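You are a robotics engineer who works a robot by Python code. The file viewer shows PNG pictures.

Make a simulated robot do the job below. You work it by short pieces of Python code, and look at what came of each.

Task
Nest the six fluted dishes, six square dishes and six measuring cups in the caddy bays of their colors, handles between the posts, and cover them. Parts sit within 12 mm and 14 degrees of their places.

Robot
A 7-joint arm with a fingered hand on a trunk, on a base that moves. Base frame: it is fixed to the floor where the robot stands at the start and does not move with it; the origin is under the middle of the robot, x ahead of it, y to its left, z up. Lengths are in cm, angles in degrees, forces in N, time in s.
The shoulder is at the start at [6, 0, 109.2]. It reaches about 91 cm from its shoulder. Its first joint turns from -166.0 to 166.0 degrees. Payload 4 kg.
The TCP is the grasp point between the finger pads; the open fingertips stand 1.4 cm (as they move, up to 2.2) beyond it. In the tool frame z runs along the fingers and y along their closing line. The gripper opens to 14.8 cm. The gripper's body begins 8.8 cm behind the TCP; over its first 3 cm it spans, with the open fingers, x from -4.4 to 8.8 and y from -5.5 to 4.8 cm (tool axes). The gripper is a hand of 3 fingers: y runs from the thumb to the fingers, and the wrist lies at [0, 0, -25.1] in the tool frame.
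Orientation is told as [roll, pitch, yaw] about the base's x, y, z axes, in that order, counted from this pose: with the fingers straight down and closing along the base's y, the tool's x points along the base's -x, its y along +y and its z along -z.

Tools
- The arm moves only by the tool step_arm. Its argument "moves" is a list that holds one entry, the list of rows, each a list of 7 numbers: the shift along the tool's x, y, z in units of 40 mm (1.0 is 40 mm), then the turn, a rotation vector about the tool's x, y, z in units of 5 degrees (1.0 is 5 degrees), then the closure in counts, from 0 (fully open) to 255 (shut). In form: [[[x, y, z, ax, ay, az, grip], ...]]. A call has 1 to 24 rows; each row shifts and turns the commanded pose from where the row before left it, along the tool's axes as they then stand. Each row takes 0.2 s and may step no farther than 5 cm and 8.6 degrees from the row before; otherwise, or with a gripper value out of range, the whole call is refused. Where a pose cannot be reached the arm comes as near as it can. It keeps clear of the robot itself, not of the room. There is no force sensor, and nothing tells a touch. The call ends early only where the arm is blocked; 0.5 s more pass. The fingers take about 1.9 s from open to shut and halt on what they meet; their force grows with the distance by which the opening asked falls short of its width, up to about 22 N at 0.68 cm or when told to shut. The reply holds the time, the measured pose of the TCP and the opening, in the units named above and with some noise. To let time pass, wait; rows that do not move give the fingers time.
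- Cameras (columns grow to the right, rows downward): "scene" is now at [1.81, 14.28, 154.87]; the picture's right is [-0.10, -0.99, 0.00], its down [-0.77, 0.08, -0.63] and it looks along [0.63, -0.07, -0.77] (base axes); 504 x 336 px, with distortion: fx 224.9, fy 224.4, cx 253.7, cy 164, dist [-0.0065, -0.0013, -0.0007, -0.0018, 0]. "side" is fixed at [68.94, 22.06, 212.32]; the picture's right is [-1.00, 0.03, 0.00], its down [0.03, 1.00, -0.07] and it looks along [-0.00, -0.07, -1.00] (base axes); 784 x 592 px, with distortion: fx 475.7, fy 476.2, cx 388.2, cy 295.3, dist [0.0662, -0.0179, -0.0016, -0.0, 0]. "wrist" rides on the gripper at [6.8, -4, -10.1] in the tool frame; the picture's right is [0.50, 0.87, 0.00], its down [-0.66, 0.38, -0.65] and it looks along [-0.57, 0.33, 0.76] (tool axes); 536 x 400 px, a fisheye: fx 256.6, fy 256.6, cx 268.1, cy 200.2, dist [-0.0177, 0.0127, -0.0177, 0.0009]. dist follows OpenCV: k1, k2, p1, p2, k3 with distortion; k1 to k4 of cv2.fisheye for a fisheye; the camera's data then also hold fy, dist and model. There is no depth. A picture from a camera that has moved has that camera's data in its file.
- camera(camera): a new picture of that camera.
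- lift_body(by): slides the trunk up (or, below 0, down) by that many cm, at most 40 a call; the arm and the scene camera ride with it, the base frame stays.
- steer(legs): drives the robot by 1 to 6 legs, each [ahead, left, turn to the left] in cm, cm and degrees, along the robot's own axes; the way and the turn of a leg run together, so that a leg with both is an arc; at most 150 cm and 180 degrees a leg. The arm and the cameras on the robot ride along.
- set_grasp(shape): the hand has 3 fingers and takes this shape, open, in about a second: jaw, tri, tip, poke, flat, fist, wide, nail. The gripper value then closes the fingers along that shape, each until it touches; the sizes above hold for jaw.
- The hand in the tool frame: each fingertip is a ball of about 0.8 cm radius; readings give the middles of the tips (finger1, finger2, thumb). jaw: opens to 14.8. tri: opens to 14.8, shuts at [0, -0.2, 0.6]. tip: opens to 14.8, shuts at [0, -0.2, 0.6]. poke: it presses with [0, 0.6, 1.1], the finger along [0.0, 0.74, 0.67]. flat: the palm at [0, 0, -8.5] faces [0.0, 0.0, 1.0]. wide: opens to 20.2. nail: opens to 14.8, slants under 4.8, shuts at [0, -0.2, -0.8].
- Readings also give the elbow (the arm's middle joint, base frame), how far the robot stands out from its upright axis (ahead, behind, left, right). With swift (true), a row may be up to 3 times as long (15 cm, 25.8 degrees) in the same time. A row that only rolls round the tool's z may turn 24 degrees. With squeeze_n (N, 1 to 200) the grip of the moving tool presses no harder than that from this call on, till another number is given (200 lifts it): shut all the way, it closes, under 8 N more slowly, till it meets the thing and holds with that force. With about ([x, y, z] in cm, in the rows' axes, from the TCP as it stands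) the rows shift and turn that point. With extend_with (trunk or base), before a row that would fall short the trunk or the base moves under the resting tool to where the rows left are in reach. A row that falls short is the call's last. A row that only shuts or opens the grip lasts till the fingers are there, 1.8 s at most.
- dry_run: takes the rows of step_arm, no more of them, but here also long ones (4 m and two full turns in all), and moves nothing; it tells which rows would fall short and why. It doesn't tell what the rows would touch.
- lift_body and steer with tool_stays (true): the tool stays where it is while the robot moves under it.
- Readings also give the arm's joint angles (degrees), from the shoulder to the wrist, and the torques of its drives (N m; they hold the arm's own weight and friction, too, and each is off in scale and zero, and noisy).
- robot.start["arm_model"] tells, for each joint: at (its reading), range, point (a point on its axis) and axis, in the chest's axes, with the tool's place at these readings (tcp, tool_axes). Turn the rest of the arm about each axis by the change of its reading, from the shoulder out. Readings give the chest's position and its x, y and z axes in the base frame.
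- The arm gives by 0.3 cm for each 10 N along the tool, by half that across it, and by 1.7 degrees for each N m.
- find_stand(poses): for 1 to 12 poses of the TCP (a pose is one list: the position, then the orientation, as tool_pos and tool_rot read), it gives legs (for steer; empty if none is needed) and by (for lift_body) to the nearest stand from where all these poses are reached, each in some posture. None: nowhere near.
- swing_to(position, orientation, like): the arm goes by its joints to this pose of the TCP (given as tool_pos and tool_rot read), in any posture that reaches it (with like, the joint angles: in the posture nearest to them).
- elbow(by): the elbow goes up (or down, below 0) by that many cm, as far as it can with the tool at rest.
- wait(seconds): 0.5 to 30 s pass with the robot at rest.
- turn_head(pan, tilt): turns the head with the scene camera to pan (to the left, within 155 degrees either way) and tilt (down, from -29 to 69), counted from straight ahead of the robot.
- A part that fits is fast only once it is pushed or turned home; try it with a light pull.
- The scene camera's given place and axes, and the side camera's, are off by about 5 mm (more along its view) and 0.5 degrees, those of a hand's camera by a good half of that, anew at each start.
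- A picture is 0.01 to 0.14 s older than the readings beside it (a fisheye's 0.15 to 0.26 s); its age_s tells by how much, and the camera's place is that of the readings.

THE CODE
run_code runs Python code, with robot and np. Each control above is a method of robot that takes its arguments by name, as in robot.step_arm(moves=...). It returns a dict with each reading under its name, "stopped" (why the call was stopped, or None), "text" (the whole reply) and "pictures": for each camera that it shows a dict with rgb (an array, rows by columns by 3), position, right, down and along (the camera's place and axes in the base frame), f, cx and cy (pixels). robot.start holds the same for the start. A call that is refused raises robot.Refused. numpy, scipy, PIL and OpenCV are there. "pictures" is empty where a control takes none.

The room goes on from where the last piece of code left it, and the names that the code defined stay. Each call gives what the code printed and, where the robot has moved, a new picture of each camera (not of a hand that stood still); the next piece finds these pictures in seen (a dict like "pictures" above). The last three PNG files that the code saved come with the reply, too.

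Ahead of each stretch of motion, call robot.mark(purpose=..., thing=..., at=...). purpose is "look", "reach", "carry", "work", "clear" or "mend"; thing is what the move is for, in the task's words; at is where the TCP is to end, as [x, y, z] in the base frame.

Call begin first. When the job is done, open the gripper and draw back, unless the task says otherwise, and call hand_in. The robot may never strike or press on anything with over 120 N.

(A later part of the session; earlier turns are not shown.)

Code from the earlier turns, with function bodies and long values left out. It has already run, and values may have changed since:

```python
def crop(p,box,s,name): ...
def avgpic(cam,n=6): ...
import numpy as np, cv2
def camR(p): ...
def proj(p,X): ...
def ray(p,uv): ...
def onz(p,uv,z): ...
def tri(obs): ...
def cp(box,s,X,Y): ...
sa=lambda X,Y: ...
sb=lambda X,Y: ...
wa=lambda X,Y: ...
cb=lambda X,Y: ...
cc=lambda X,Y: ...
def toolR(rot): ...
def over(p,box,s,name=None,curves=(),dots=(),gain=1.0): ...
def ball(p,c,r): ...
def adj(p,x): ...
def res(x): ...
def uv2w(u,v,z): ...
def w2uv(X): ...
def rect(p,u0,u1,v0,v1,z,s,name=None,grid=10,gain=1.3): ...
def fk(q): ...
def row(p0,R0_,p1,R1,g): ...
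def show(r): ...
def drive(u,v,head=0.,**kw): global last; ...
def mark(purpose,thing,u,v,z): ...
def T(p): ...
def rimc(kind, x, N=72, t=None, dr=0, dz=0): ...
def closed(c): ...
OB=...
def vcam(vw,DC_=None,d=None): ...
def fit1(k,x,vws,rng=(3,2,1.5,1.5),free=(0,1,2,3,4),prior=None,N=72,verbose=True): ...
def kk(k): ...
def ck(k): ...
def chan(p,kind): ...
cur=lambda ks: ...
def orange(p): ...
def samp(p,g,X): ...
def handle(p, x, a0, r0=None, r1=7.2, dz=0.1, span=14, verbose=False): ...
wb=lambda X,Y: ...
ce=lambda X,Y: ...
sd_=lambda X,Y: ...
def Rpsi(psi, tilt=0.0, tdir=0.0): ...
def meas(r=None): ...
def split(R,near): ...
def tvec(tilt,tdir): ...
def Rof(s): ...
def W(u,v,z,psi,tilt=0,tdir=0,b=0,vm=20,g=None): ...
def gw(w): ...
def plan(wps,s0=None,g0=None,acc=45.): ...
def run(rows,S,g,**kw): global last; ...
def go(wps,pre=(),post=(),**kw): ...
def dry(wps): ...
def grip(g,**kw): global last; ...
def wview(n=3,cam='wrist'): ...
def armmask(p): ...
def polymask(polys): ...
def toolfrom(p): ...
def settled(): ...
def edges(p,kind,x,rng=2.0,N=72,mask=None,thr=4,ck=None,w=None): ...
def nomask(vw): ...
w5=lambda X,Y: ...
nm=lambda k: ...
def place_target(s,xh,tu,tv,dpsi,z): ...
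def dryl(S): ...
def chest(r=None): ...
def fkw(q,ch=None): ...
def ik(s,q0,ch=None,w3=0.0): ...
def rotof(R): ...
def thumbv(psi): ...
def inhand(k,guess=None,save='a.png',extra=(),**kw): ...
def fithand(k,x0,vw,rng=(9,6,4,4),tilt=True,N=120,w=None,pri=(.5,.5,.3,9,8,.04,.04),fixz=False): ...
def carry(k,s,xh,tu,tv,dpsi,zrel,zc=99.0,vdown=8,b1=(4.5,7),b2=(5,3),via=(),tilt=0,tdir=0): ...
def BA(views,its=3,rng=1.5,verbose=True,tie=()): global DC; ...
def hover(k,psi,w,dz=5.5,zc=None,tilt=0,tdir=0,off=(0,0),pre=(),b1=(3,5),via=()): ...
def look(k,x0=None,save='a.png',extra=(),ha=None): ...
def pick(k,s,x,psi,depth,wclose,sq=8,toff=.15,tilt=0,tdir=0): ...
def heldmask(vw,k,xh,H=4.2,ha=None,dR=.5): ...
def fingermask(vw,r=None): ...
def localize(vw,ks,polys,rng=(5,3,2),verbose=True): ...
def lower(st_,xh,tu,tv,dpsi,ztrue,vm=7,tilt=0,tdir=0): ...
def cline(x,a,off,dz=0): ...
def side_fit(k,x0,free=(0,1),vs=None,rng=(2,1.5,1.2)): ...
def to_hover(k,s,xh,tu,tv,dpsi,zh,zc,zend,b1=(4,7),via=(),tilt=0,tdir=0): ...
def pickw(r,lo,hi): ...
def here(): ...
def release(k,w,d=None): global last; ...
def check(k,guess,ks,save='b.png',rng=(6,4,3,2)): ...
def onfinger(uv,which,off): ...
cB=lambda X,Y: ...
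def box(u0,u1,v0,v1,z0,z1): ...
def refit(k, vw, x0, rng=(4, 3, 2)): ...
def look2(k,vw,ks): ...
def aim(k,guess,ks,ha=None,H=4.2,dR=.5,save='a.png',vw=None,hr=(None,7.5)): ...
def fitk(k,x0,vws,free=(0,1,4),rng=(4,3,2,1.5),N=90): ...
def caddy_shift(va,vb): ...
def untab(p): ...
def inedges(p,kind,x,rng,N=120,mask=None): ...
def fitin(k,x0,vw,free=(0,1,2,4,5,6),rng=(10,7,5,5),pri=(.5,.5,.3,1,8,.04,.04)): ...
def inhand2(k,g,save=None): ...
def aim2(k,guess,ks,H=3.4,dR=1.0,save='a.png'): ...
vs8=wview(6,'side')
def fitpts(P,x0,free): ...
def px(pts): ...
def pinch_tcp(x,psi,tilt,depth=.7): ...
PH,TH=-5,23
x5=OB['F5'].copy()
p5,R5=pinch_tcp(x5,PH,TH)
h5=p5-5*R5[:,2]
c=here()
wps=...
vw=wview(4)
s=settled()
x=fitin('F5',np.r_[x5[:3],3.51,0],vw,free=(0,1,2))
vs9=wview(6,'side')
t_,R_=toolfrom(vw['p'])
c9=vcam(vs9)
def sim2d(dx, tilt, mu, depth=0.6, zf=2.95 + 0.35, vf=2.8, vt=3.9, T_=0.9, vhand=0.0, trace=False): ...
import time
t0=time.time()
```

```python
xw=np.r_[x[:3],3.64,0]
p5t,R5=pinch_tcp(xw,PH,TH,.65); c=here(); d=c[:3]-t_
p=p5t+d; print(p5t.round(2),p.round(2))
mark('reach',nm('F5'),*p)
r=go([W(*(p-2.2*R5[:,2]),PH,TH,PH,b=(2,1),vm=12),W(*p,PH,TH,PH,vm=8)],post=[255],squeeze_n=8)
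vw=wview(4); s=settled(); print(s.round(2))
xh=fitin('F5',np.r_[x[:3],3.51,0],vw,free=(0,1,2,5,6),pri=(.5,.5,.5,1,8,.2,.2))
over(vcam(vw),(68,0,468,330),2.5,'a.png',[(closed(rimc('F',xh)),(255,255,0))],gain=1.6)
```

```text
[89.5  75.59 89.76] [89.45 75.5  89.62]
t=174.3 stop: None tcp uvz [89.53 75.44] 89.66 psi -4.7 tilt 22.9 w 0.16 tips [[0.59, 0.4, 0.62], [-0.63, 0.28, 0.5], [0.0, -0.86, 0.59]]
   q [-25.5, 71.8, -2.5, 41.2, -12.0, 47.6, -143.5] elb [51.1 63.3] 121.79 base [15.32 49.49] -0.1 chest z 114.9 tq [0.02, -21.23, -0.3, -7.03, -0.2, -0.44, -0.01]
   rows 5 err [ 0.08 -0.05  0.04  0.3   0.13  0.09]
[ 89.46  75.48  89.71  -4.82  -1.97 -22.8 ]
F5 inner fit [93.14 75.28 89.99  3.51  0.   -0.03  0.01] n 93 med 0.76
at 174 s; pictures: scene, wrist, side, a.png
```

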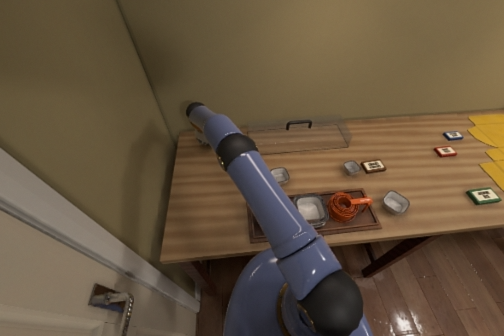

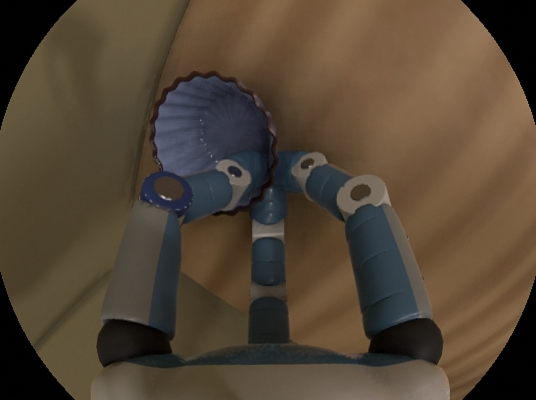

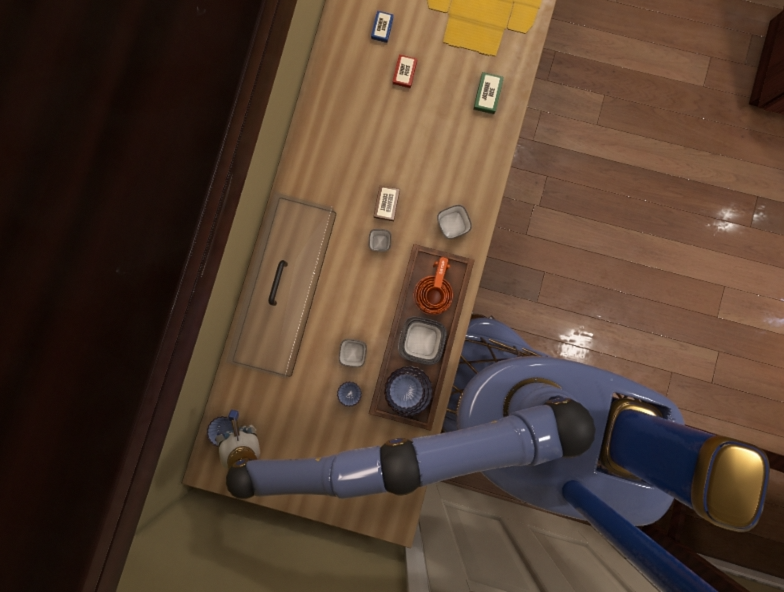

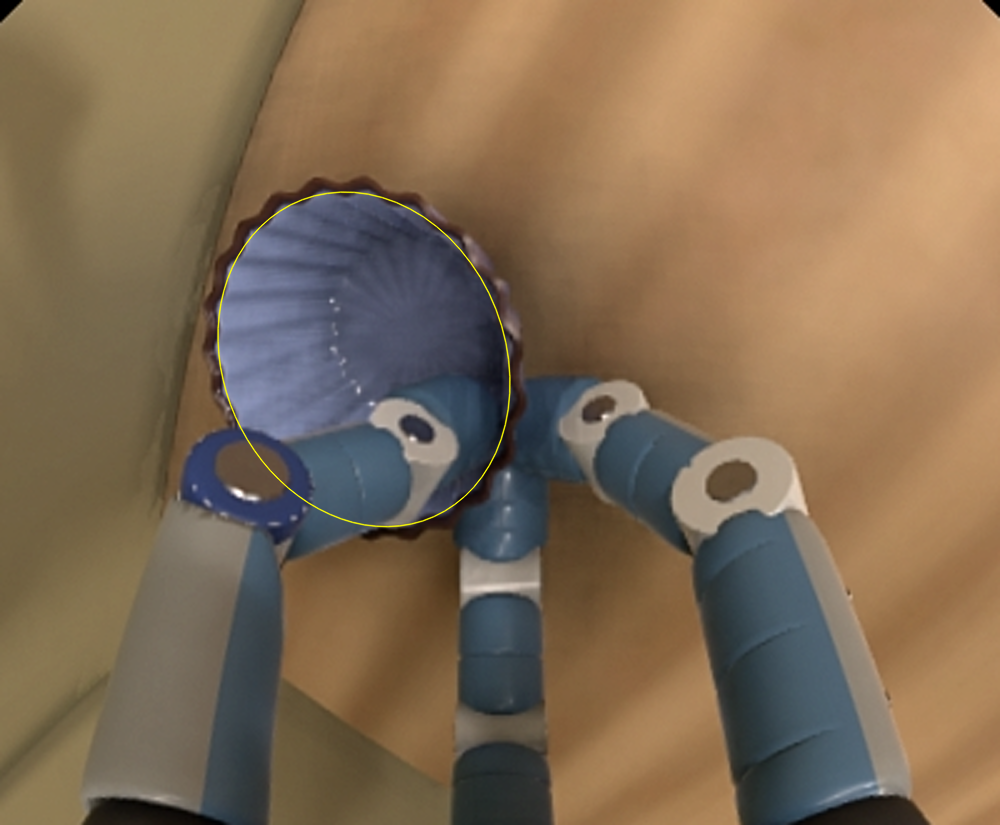

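```python
t0_,R0h=toolfrom(vw['p']); rel0=R0h.T@(xh[:3]-t0_); print('rel',rel0.round(2))
mark('carry',nm('F5'),50.8,57,94)
c=here()
go([W(c[0]-.1,c[1],c[2]+1.2,PH,TH,PH,b=(1,1),vm=6),W(c[0]-1.2,c[1]-.5,c[2]+2.8,PH,TH,PH,vm=9)])
def heldpose(k,rel,nrm,Rin,vw=None):
    vw=vw or wview(4); t,R=toolfrom(vcam(vw)); p=t+R@rel; n=R@nrm
    x=fitin(k,np.r_[p,Rin,0,-n[0]/n[2],-n[1]/n[2]],vw,free=(0,1,2,5,6),pri=(.5,.5,.5,1,8,.2,.2),rng=(14,10,7,5,5))
    n=np.r_[-x[5],-x[6],1]; n/=np.linalg.norm(n)
    print('   rel',(R.T@(x[:3]-t)).round(2),'n',(R.T@n).round(3),'tcp',t.round(2)); return vw,x,R.T@(x[:3]-t),R.T@n
vw,xh,rel5,n5=heldpose('F5',rel0,R0h.T@np.array([0,0,1.]),3.51)
over(vcam(vw),(68,0,468,330),2.5,'a.png',[(closed(rimc('F',xh)),(255,255,0))],gain=1.6)
```

```text
rel [-0.11 -3.5   1.18]
t=175.5 stop: None tcp uvz [88.09 75.02] 92.53 psi -4.8 tilt 23.0 w 0.05 tips [[0.59, 0.4, 0.62], [-0.69, 0.38, 0.5], [0.0, -0.86, 0.59]]
   q [-25.8, 65.2, -2.5, 49.5, -12.4, 45.9, -143.0] elb [50.6 63.1] 125.72 base [15.32 49.49] -0.1 chest z 114.9 tq [-0.13, -20.53, -0.1, -7.02, -0.18, -0.38, -0.02]
   rows 3 err [-0.16  0.02  0.09  0.2   0.08 -0.01]
F5 inner fit [91.89 74.72 92.64  3.51  0.   -0.04  0.02] n 90 med 0.76
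   rel [-0.05 -3.64  0.99] n [ 0.02  -0.423 -0.906] tcp [88.15 74.99 92.15]
at 176 s; pictures: scene, wrist, side, a.png
```

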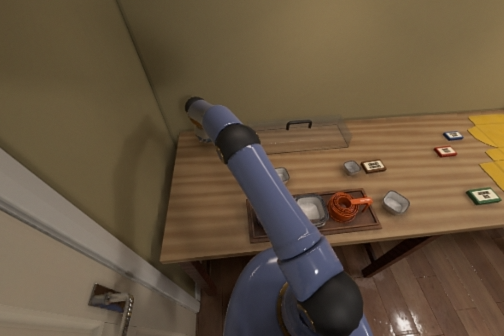

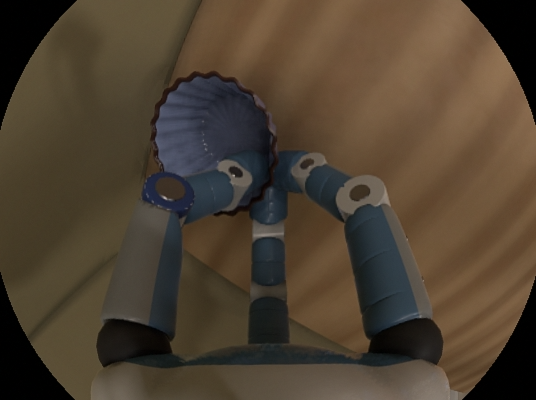

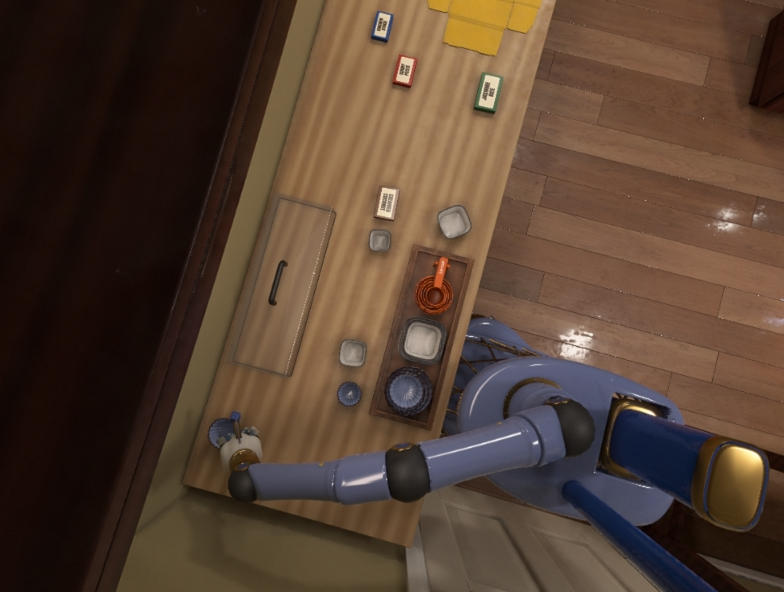

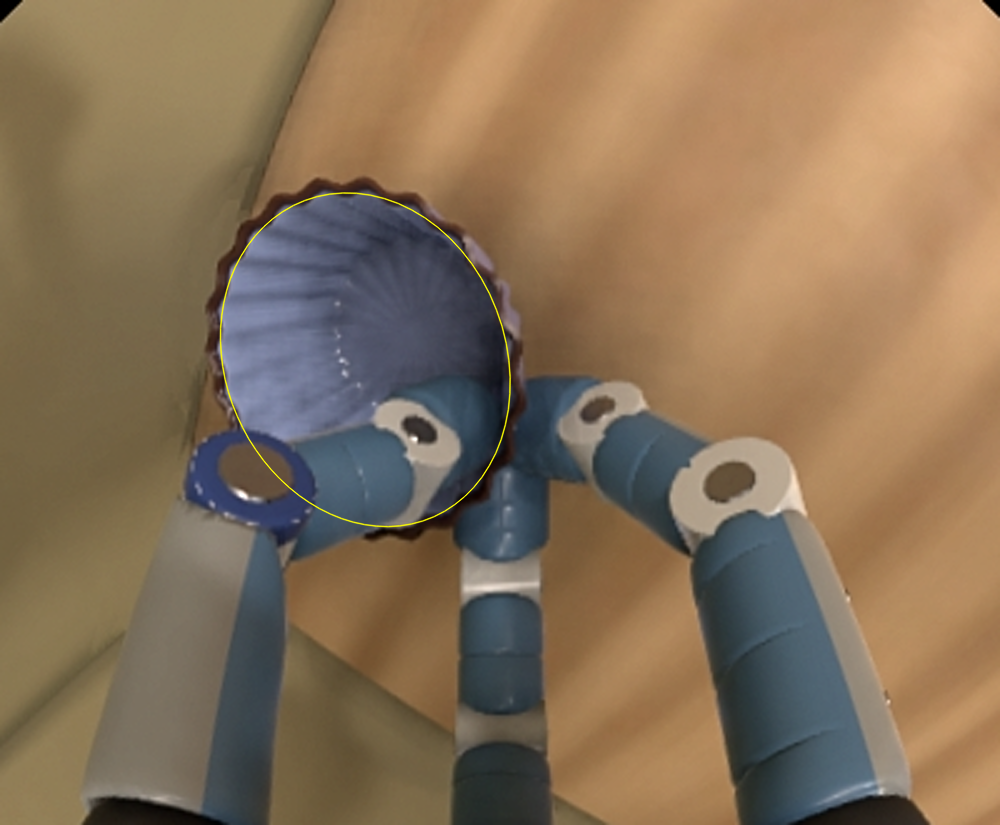

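```python
def truetool(vw):
    t,R=toolfrom(vw['p']); return t+camR(vw['p']).T@vw['d'][:3],R
def heldpose(k,rel,nrm,Rin,vw=None):
    vw=vw or wview(4); t,R=truetool(vw); p=t+R@rel; n=R@nrm
    x=fitin(k,np.r_[p,Rin,0,-n[0]/n[2],-n[1]/n[2]],vw,free=(0,1,2,5,6),pri=(.5,.5,.5,1,8,.2,.2),rng=(10,7,5,5))
    n=np.r_[-x[5],-x[6],1]; n/=np.linalg.norm(n)
    print('   rel',(R.T@(x[:3]-t)).round(2),'n',(R.T@n).round(3),'tcp',t.round(2)); return vw,x,R.T@(x[:3]-t),R.T@n
vw,xh,rel5,n5=heldpose('F5',rel0,n5,3.51,vw)
PR,TR=-80,14.5
Rr=Rpsi(PR,TR,PR); print('dish normal',(Rr@n5).round(3))
com=Rr@(rel5-1.95*n5); tg=np.r_[np.array([51.3,53.75])-com[:2],94.45]; print(tg.round(2))
mark('carry',nm('F5'),*tg)
c=here()
wps=[W(c[0]-6,c[1]-3,96.8,PH-10,TH,PH-10,b=(5,8),vm=17),W(tg[0],tg[1],96.9,PR,TR+3,PR,b=(3.5,1.2),vm=19),W(*tg,PR,TR,PR,vm=7)]
S=dry(wps)
for s_ in S[::2]:
    q=s_[:3]+Rof(s_)@(rel5-3.1*n5); print(s_.round(1),'base',q.round(1))
```

```text
F5 inner fit [91.89 74.72 92.64  3.51  0.   -0.04  0.02] n 90 med 0.8
   rel [-0.13 -3.48  1.24] n [ 0.015 -0.429 -0.903] tcp [88.2  74.9  92.43]
dish normal [ 0.018 -0.189  0.982]
[50.57 56.98 94.45]
15 every row is in reach
[ 88.2  75.   92.4  -4.9  -2.  -22.9] base [91.8 74.8 89.6]
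[ 85.4  73.5  94.5  -9.7  -3.9 -22.6] base [88.9 73.1 91.6]
[ 79.4  70.7  96.5 -20.9  -6.8 -20.3] base [82.8 69.6 93.5]
[ 73.2  67.7  96.8 -33.6  -9.2 -16.7] base [76.1 66.1 93.7]
[ 66.9  64.7  96.8 -46.5 -11.4 -12.9] base [69.3 62.5 93.6]
[ 60.6  61.7  96.9 -59.3 -13.6  -9.1] base [62.5 59.1 93.6]
[ 54.4  58.8  96.9 -72.2 -15.9  -5.3] base [55.5 55.8 93.6]
[ 50.6  57.   95.4 -80.  -15.4  -2.7] base [51.3 53.9 92.1]
at 176 s; pictures: scene, wrist, side
```

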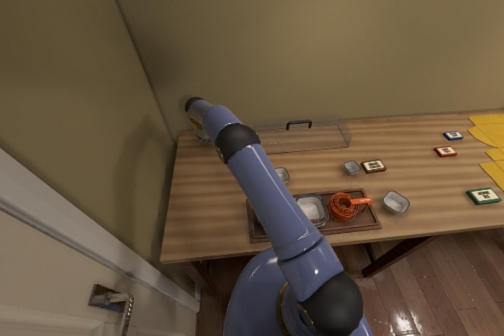

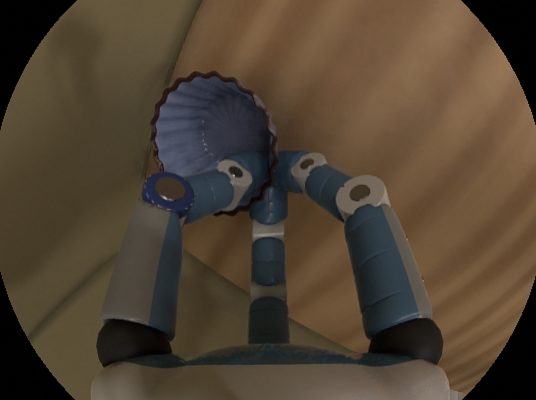

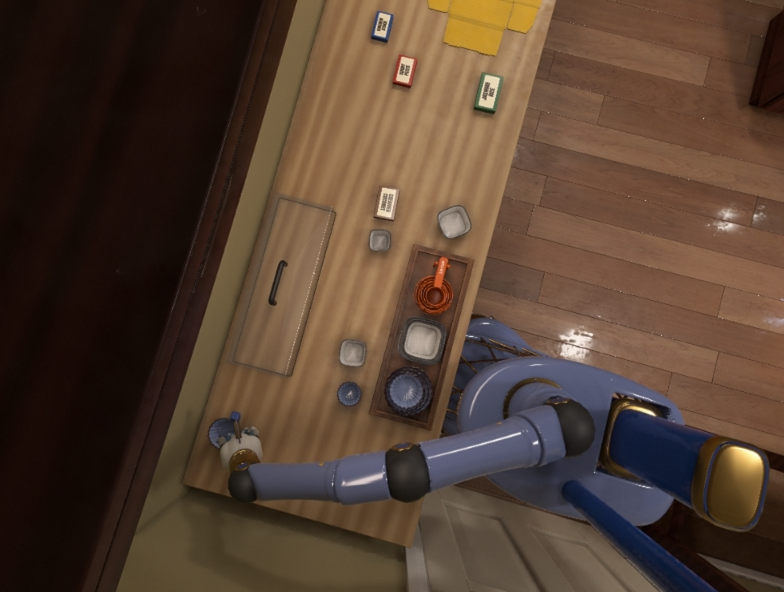

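```python
go(wps)
vw=wview(4)
vw,xh,relb,nb=heldpose('F5',rel5,n5,3.51,vw)
xo=xh.copy(); xo[3]+=.25
localize(vw,['F1b','F2b','S1b','S3b','S5','F6'],fingermask(vw)+heldmask(vw,'F5',xo,3.1,None,1.3))
vw,xh,relb,nb=heldpose('F5',rel5,n5,3.51,vw)
print('com',(xh[:3]-1.95*truetool(vw)[1]@nb).round(2))
over(vcam(vw),(0,0,420,310),2.8,'a.png',cur(['F1b','F2b','F3b','F4b','S1b','S3b','S5','F6'])+[(closed(rimc('F',xh)),(255,255,0))],gain=1.5)
```

```text
t=179.0 stop: None tcp uvz [50.61 56.95] 94.58 psi -80.1 tilt 14.7 w 0.02 tips [[0.57, 0.36, 0.61], [-0.65, 0.37, 0.63], [0.0, -0.86, 0.59]]
   q [-56.7, 20.7, -33.9, 135.7, -5.6, 30.7, -70.9] elb [30.9 60.5] 145.38 base [15.32 49.49] -0.1 chest z 114.92 tq [0.41, -8.73, -0.88, -3.34, -0.06, -0.02, -0.03]
   rows 15 err [ 0.04 -0.03  0.13 -0.09 -0.22  0.09]
F5 inner fit [51.5  53.22 94.    3.51  0.   -0.01  0.21] n 100 med 0.78
   rel [-0.21 -3.55  1.43] n [ 0.031 -0.449 -0.893] tcp [50.64 56.92 94.48]
   loc [('F1b', 20), ('F2b', 24), ('S1b', 35), ('S3b', 36), ('F6', 44)] shift [-0.23  0.15  0.16] [ 0.   -0.02  0.07] med 0.4
F5 inner fit [51.28 53.37 94.16  3.51  0.   -0.01  0.21] n 100 med 0.77
   rel [-0.21 -3.54  1.42] n [ 0.031 -0.448 -0.894] tcp [50.42 57.07 94.64]
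com [51.26 53.78 92.25]
at 179 s; pictures: scene, wrist, side, a.png
```

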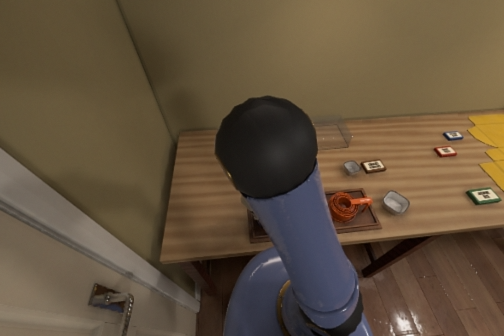

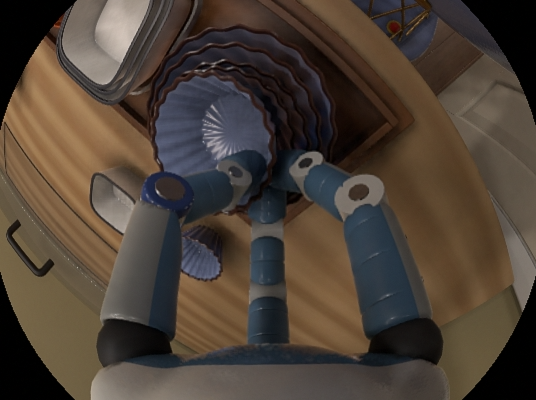

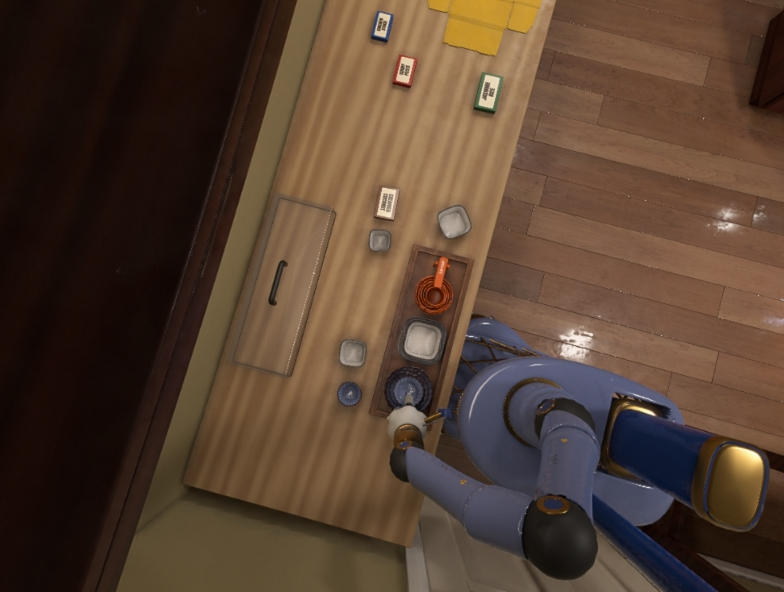

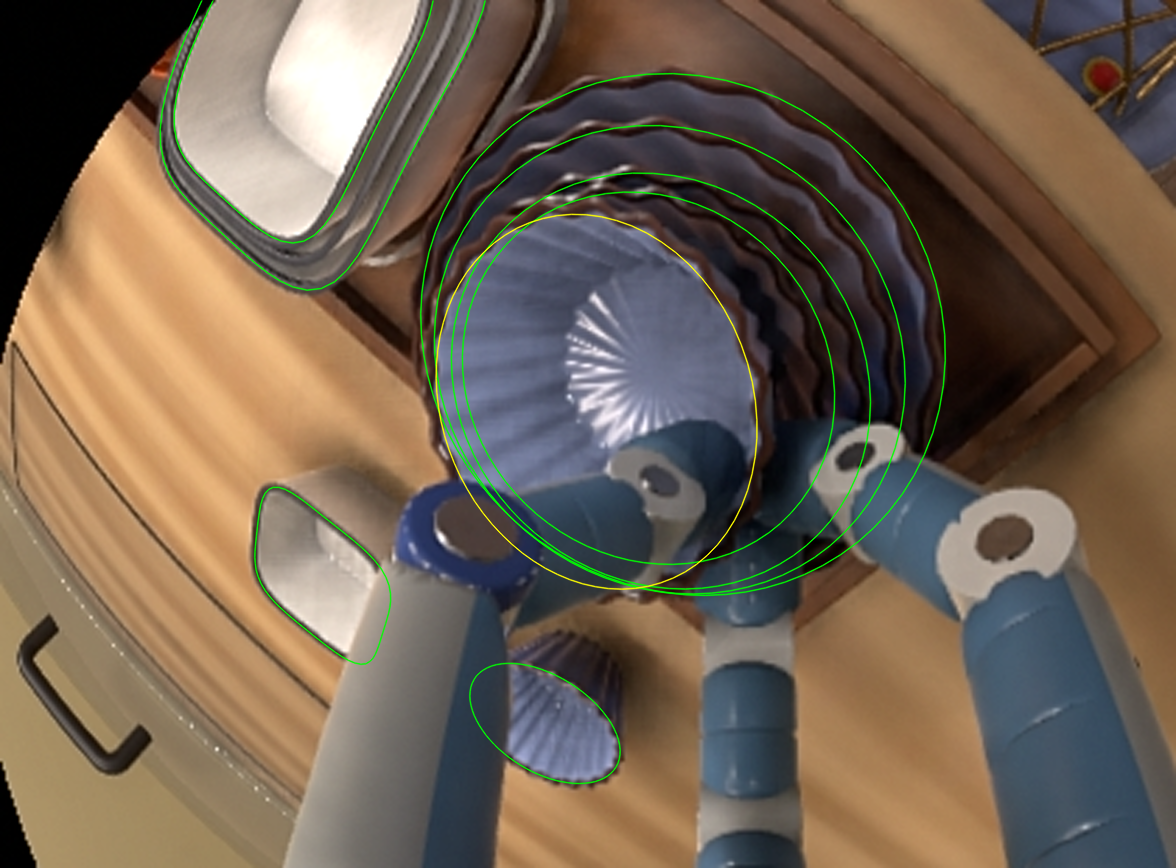

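```python
release('F5',2.6,d=[0.03,0,-.42])
vw=wview(4)
localize(vw,['F1b','F2b','S1b','S3b','S5','F6'],fingermask(vw))
xb=fitin('F5',np.array([51.3,53.8,92.15,3.51,0]),vw,free=(0,1,2,5,6),pri=(.5,.5,.5,1,8,.2,.2))
over(vcam(vw),(110,0,380,240),4,'a.png',[(closed(rimc('F',xb)),(255,255,0))],gain=1.7)
```

```text
t=180.9 stop: None tcp uvz [50.58 56.92] 94.05 psi -80.1 tilt 14.7 w 2.95 tips [[2.08, 1.34, 0.53], [-1.9, 1.1, 0.44], [0.08, -2.15, 0.57]]
   q [-56.2, 21.3, -33.4, 135.8, -5.2, 29.9, -71.1] elb [31.1 61.1] 145.41 base [15.32 49.49] -0.1 chest z 114.93 tq [0.05, -8.78, -1.0, -3.56, -0.09, -0.06, -0.01]
   rows 2 err [-0.02 -0.06  0.02 -0.09 -0.22  0.09]
   loc [('F1b', 36), ('F2b', 38), ('S1b', 36), ('S3b', 33), ('F6', 73)] shift [-0.21  0.26  0.11] [-0.07 -0.02  0.13] med 0.43
F5 inner fit [51.26 54.15 92.86  3.51  0.    0.1   0.06] n 106 med 0.76
at 181 s; pictures: scene, wrist, side, a.png
```

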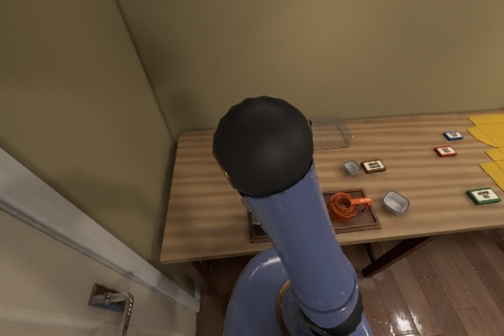

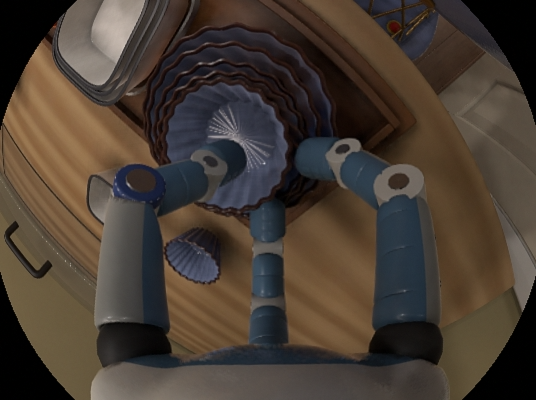

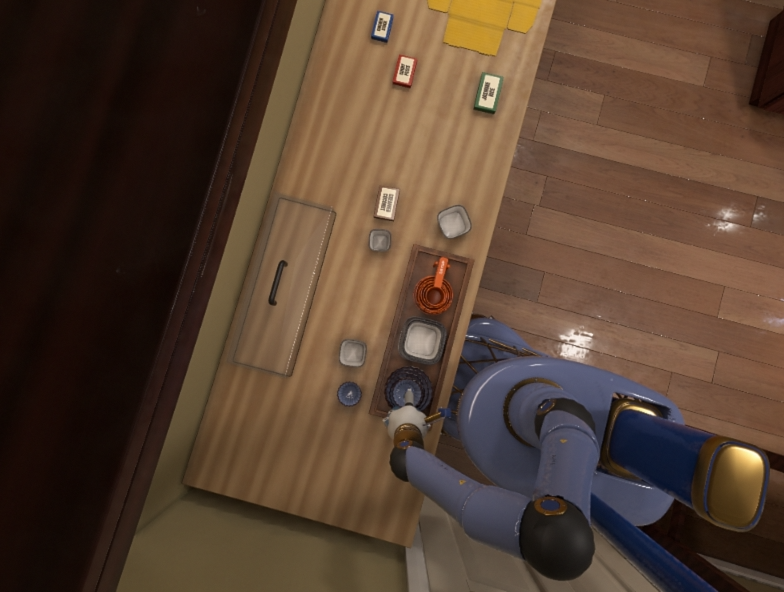

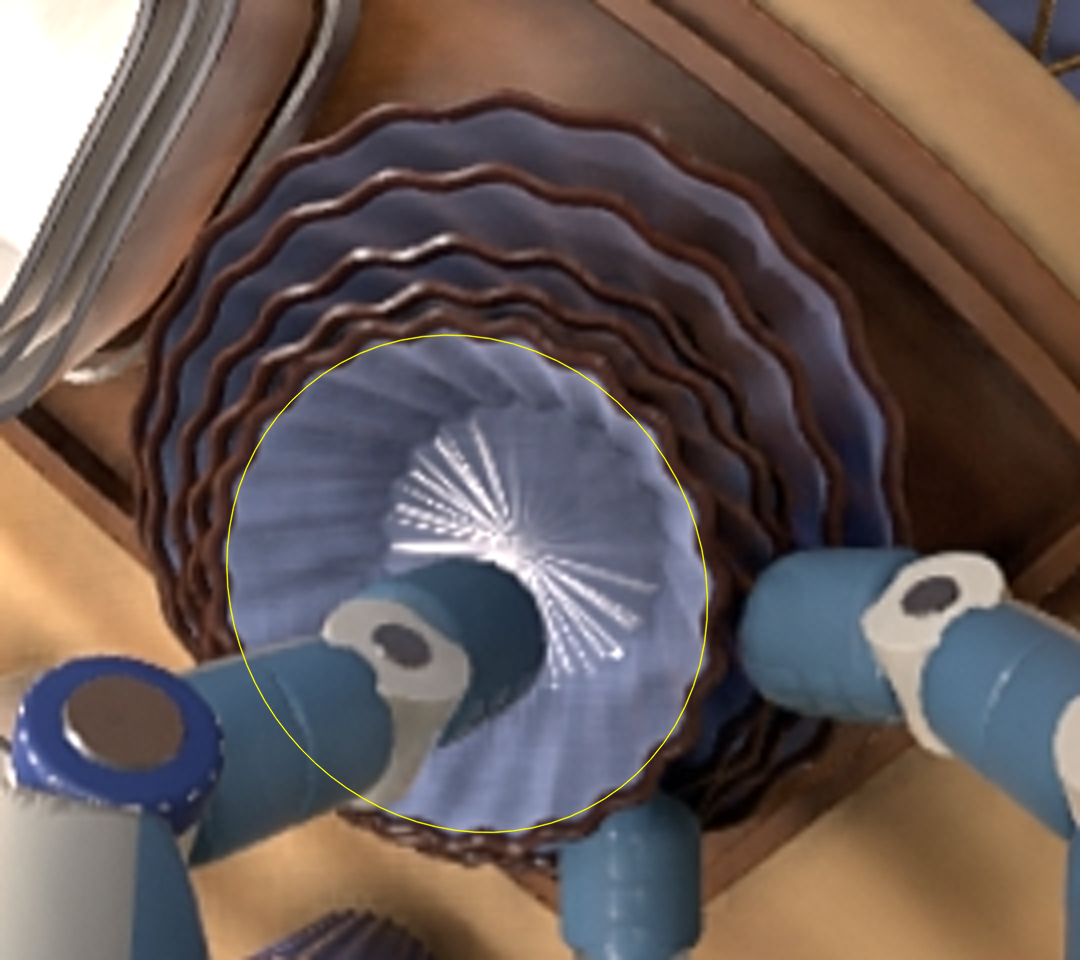

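```python
c=here(); mark('clear',nm('F5'),c[0]+1,c[1]+1.3,96)
go([W(c[0]+.25,c[1]+1.1,c[2]+.25,PR,TR,PR,b=(.5,.8),vm=6),W(c[0]+1.0,c[1]+1.3,96,PR,TR-4,PR,vm=9)])
vw=wview(4)
localize(vw,['F1b','F2b','S1b','S3b','S5','F6'],fingermask(vw))
xb=fitin('F5',np.array([51.3,53.8,92.15,3.51,0]),vw,free=(0,1,2,5,6),pri=(.5,.5,.5,1,8,.2,.2))
over(vcam(vw),(110,0,380,240),4,'a.png',[(closed(rimc('F',xb)),(255,255,0))],gain=1.7)
```

```text
t=181.9 stop: None tcp uvz [51.54 58.4 ] 95.97 psi -80.1 tilt 10.7 w 2.65 tips [[1.95, 1.02, 0.6], [-1.89, 1.06, 0.55], [0.08, -2.15, 0.57]]
   q [-52.8, 17.9, -31.2, 133.3, -2.3, 33.6, -75.3] elb [30.4 58.9] 146.08 base [15.32 49.49] -0.1 chest z 114.92 tq [0.07, -8.15, -0.97, -4.25, -0.09, 0.03, -0.02]
   rows 3 err [-0.06  0.15 -0.03 -0.11 -0.18 -0.11]
   loc [('F1b', 27), ('F2b', 35), ('S1b', 24), ('S3b', 21), ('F6', 74)] shift [-0.2   0.06 -0.1 ] [-0.06 -0.08  0.11] med 0.36
F5 inner fit [51.71 54.22 92.04  3.51  0.    0.01  0.01] n 102 med 0.75
at 182 s; pictures: scene, wrist, side, a.png
```

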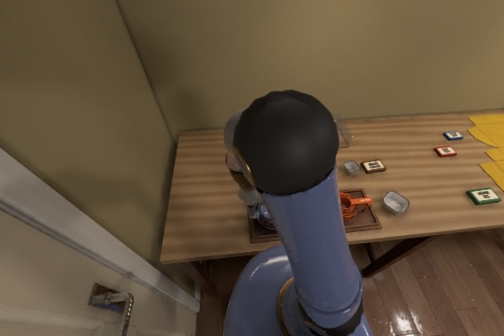

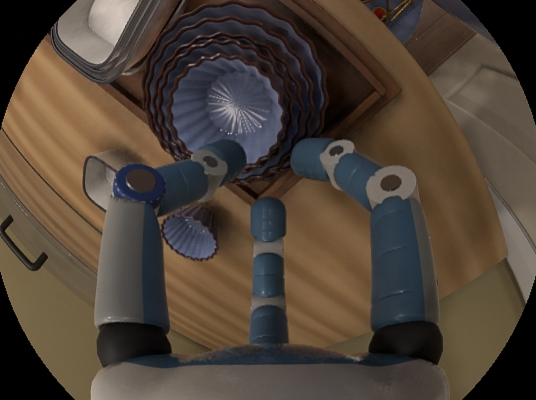

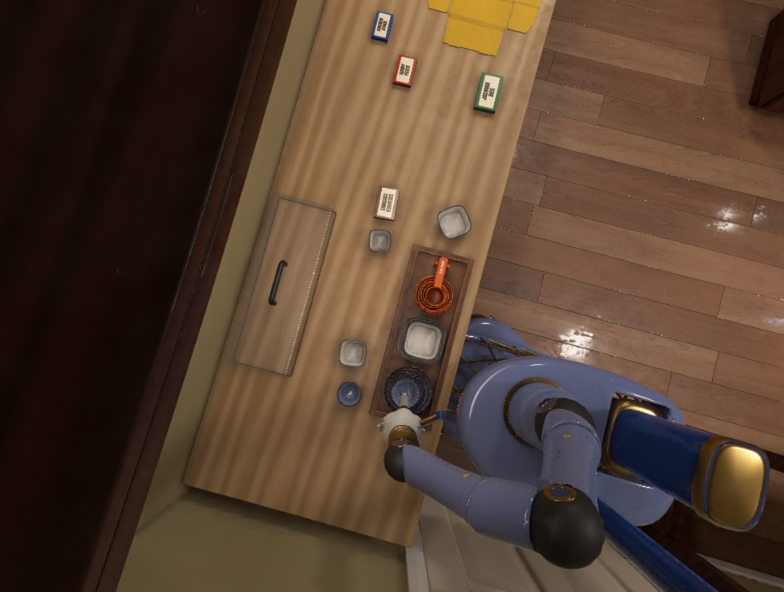

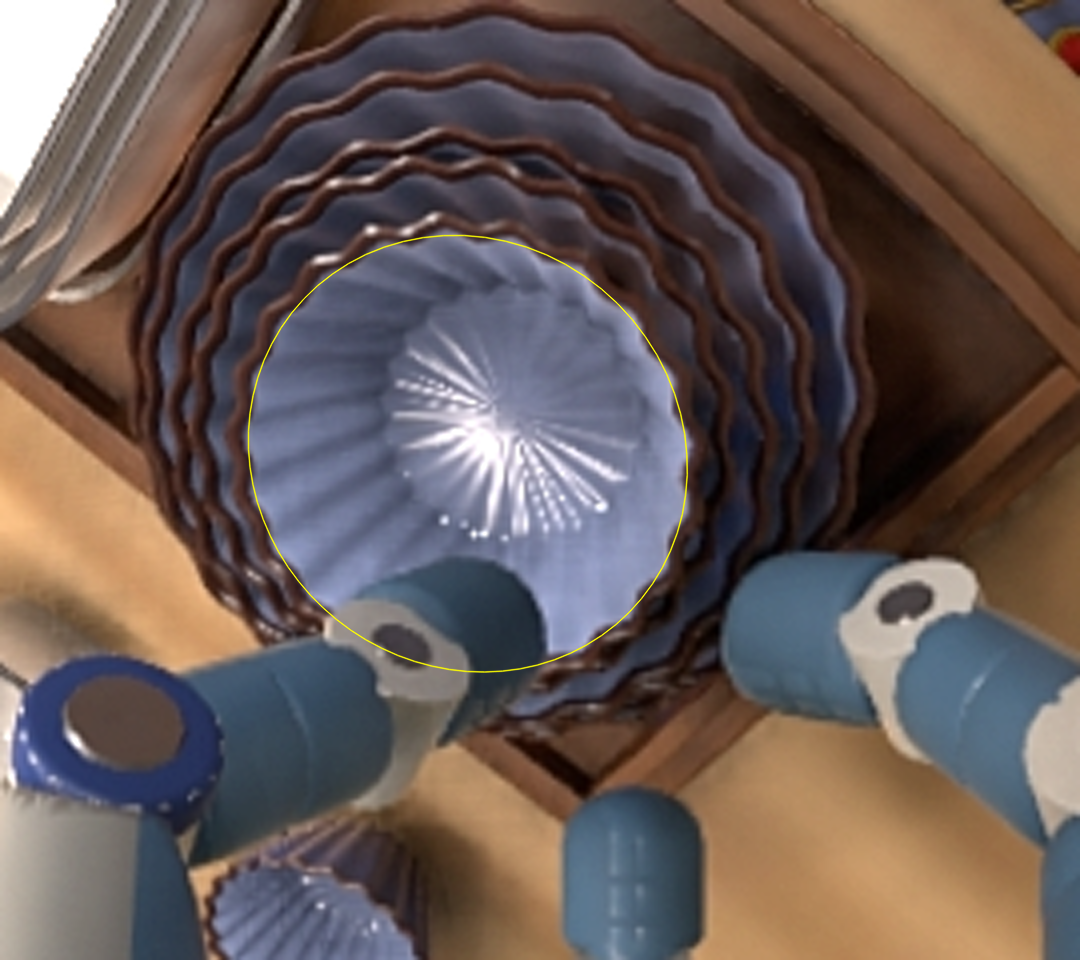

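```python
OB['F5b']=np.array([51.71,54.22,92.1,3.64,0])
mark('reach',nm('F6'),65.2,58.4,89.9)
go([W(65.17,58.37,95.2,-120,g=gw(8.2),vm=20)])
vw=wview(4); s,x=look2('F6',vw,['F1b','S5','F6','S3b','F5b'])
x=fitin('F6',np.r_[x[:3],2.87,0],vw,free=(0,1,3))
vs10=wview(8,'side'); c9=vcam(vs10)
over(c9,(375,355,445,425),14,'b.png',cur(['F1b','F5b']),dots=[np.array([50.92,53.6,92.1])],gain=2.2)
over(vcam(vw),(68,0,468,330),2.5,'a.png',[(closed(rimc('F',x)),(255,255,0))]+cur(['F1b','S5']),gain=1.5)
```

```text
t=183.9 stop: None tcp uvz [65.17 58.3 ] 95.14 psi -120.0 tilt 0.2 w 8.12 tips [[4.15, 2.42, 0.67], [-4.19, 2.39, 0.49], [0.06, -4.84, 0.51]]
   q [-34.0, 34.2, -28.7, 107.1, 22.9, 44.3, -67.2] elb [40.2 60.2] 140.9 base [15.32 49.49] -0.1 chest z 114.89 tq [0.08, -13.62, -1.6, -4.72, 0.05, -0.1, -0.03]
   rows 8 err [-0.   -0.07 -0.06  0.    0.12 -0.19]
   loc [('F1b', 15), ('S5', 33), ('F6', 85)] shift [-0.34  0.12  0.14] [ 0.03 -0.04  0.18] med 0.46
F6 refit [65.23 58.39 89.9   3.01 -0.33]
   true tcp [  64.77   58.64   95.21 -120.03    0.13   -0.05]
F6 inner fit [65.19 58.37 89.9   2.88  0.    0.    0.  ] n 119 med 0.63
at 184 s; pictures: scene, wrist, side, b.png, a.png
```

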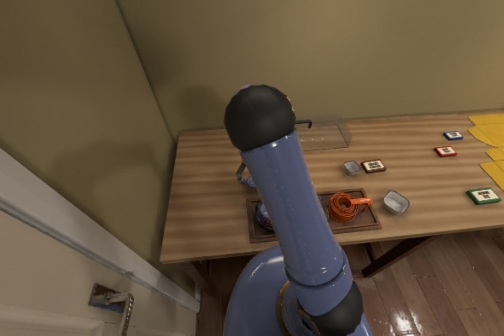

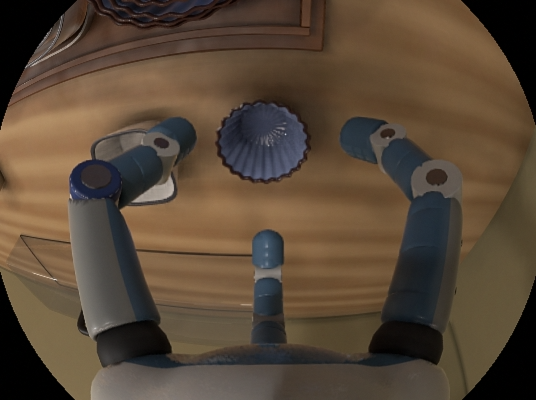

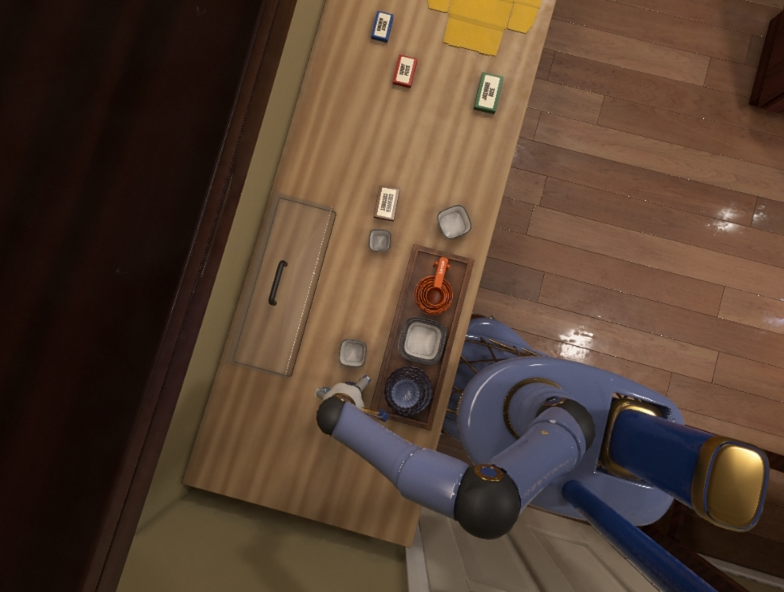

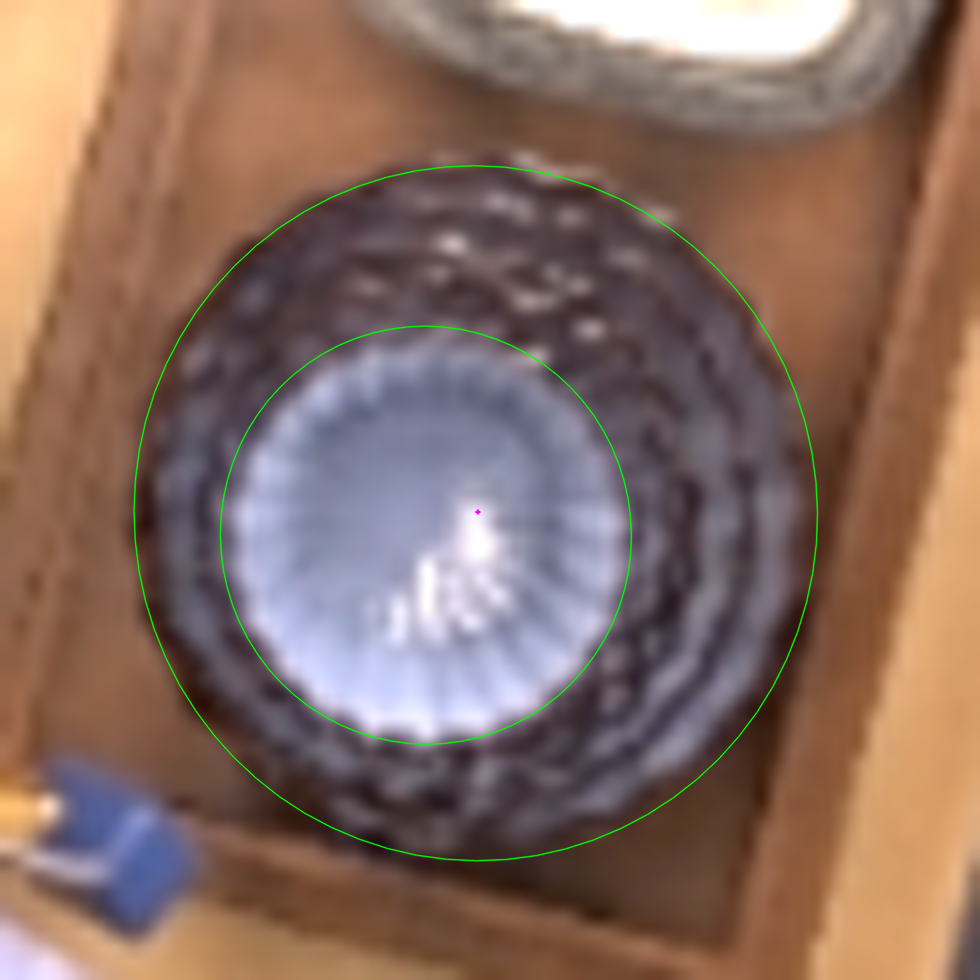

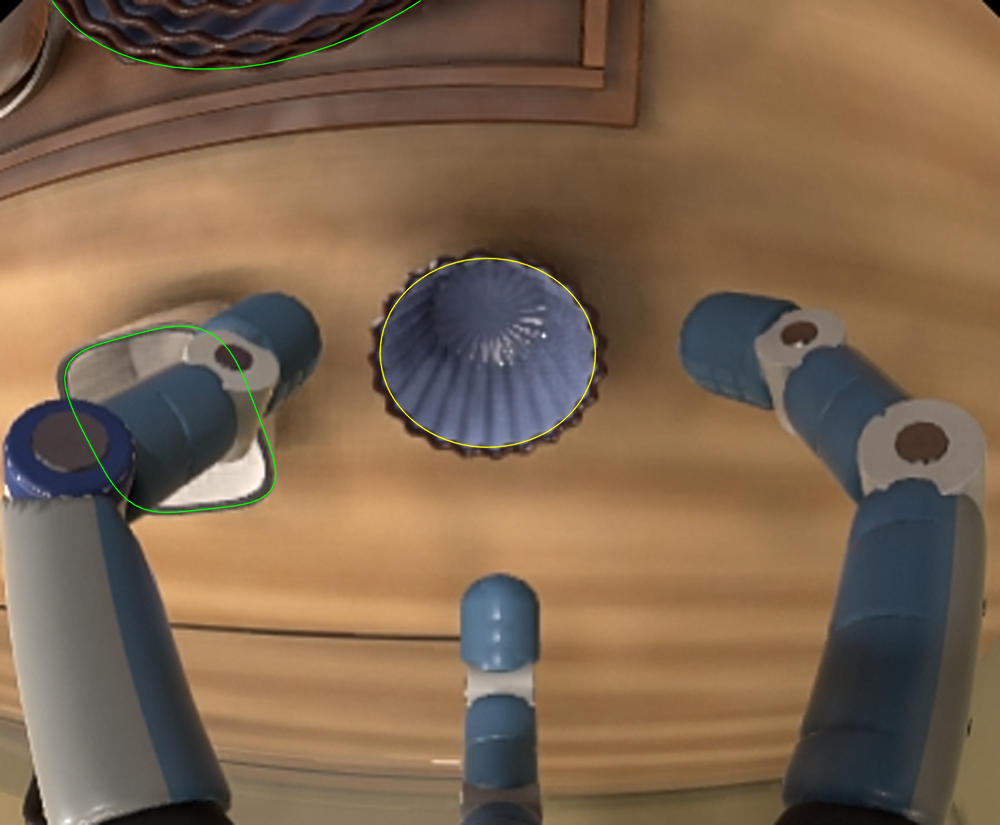

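```python
x[3]=3.0
mark('reach',nm('F6'),x[0],x[1],89.8)
r=pick('F6',s,x,-120,.65,4.2); pickw(r,5.0,6.6)
vw,s,xh=inhand2('F6',np.r_[x[:3],2.87,0],'a.png')
```

```text
t=186.3 stop: None tcp uvz [65.65 58.25] 89.62 psi -120.0 tilt 0.1 w 4.76 tips [[2.79, 1.78, 0.62], [-2.77, 1.59, 0.52], [0.0, -2.98, 0.57]]
   q [-31.5, 41.2, -26.0, 106.8, 27.9, 38.2, -71.3] elb [43.1 60.7] 137.95 base [15.32 49.49] -0.1 chest z 114.87 tq [-0.08, -14.29, -1.95, -4.41, -0.01, -0.02, 0.01]
   rows 5 err [-0.   -0.01 -0.11  0.    0.04 -0.14]
Traceback (most recent call last):
  File "code98", line 4, in <module>
    r=pick('F6',s,x,-120,.65,4.2); pickw(r,5.0,6.6)
                                   ~~~~~^^^^^^^^^^^
  File "code36", line 9, in pickw
    def pickw(r,lo,hi): assert r['stopped'] is None and lo<r['grip_width']<hi, r['grip_width']
                               ^^^^^^^^^^^^^^^^^^^^^^^^^^^^^^^^^^^^^^^^^^^^^^
AssertionError: 4.76
at 186 s; pictures: scene, wrist, side
```

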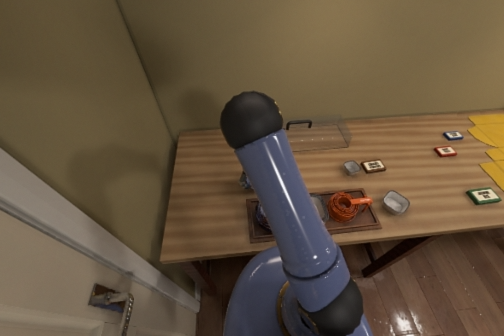

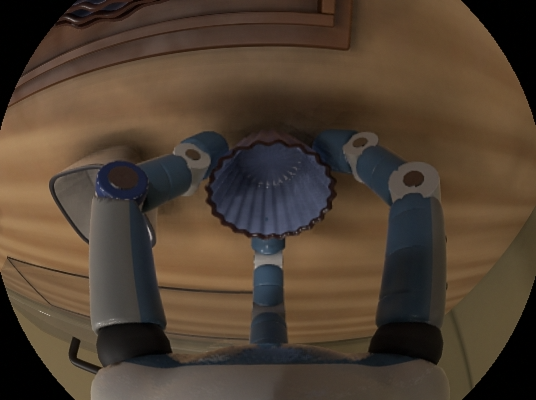

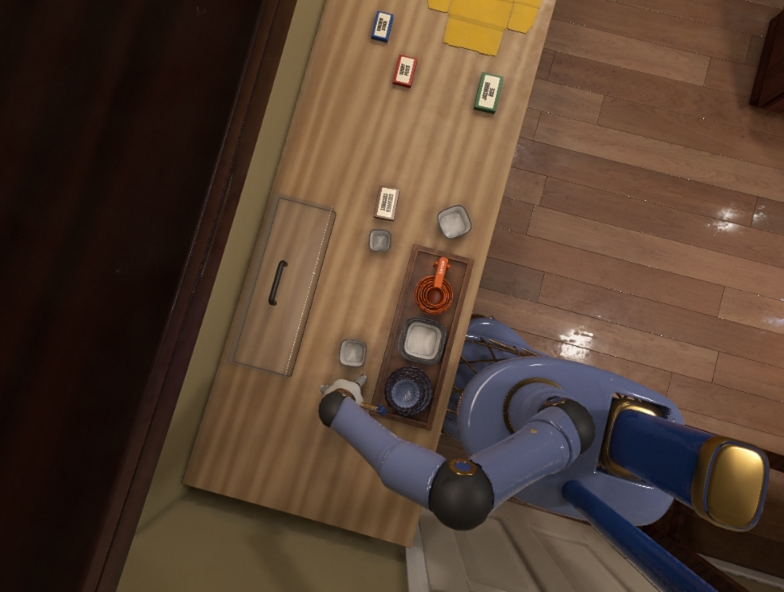

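```python
vw,s,xh=inhand2('F6',np.r_[x[:3],2.87,0],'a.png')
print(xh.round(3))
```

```text
F6 inner fit [65.58 58.41 89.92  2.87  0.    0.1   0.01] n 100 med 0.77
   tcp [  65.59   58.29   89.69 -119.99    0.16    0.01] rel [-0.1  -0.07  0.23]
[65.578 58.41  89.921  2.87   0.     0.096  0.008]
at 186 s; pictures: a.png
```

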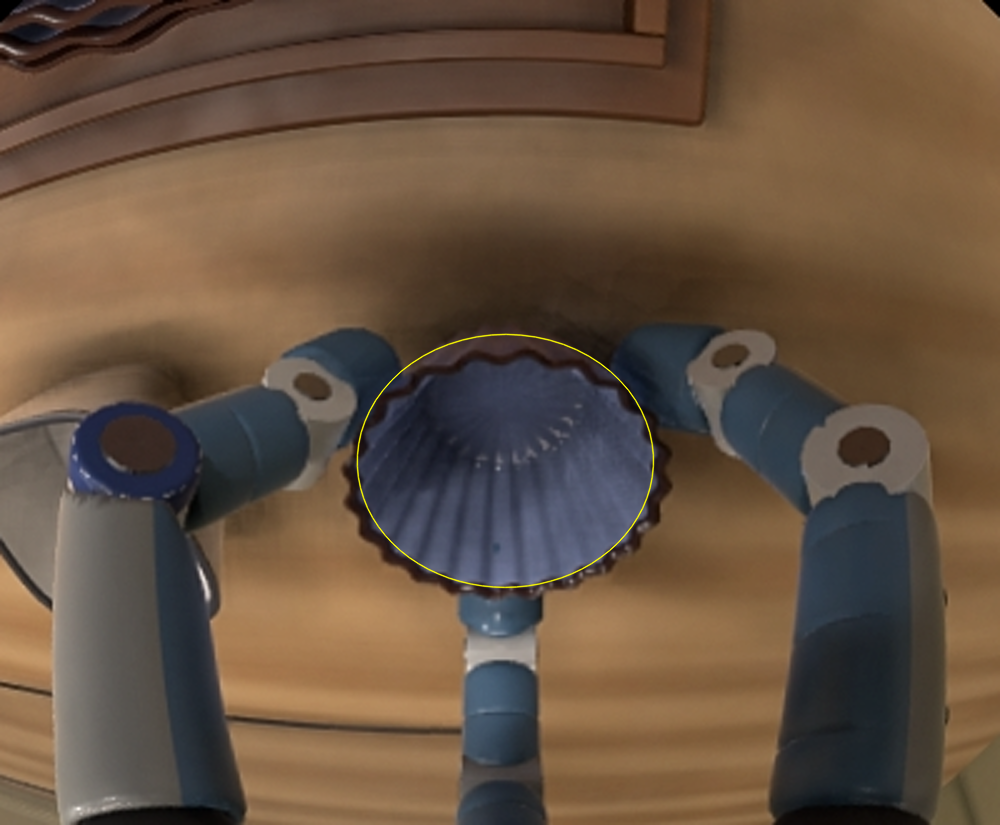

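```python
for g in ([65.9,58.35,89.95,2.87,0,0,0],[66.0,58.35,90.1,2.87,0,-.1,0]):
    xh=fitin('F6',np.array(g),vw,rng=(6,5,4,4),pri=(.5,.5,.5,1,8,.2,.2))
over(vcam(vw),(180,100,360,270),6,'a.png',[(closed(rimc('F',xh)),(255,255,0)),(closed(rimc('F',np.r_[xh[:2]+3*xh[5:7],xh[2]-3,1.65,0,xh[5:7]])),(0,255,255))],gain=2)
print(s.round(2))
```

```text
F6 inner fit [65.83 58.45 90.03  2.87  0.   -0.04 -0.02] n 120 med 0.76
F6 inner fit [65.83 58.45 90.03  2.87  0.   -0.04 -0.02] n 120 med 0.75
[  65.59   58.29   89.69 -119.99    0.16    0.01]
at 186 s; pictures: a.png
```

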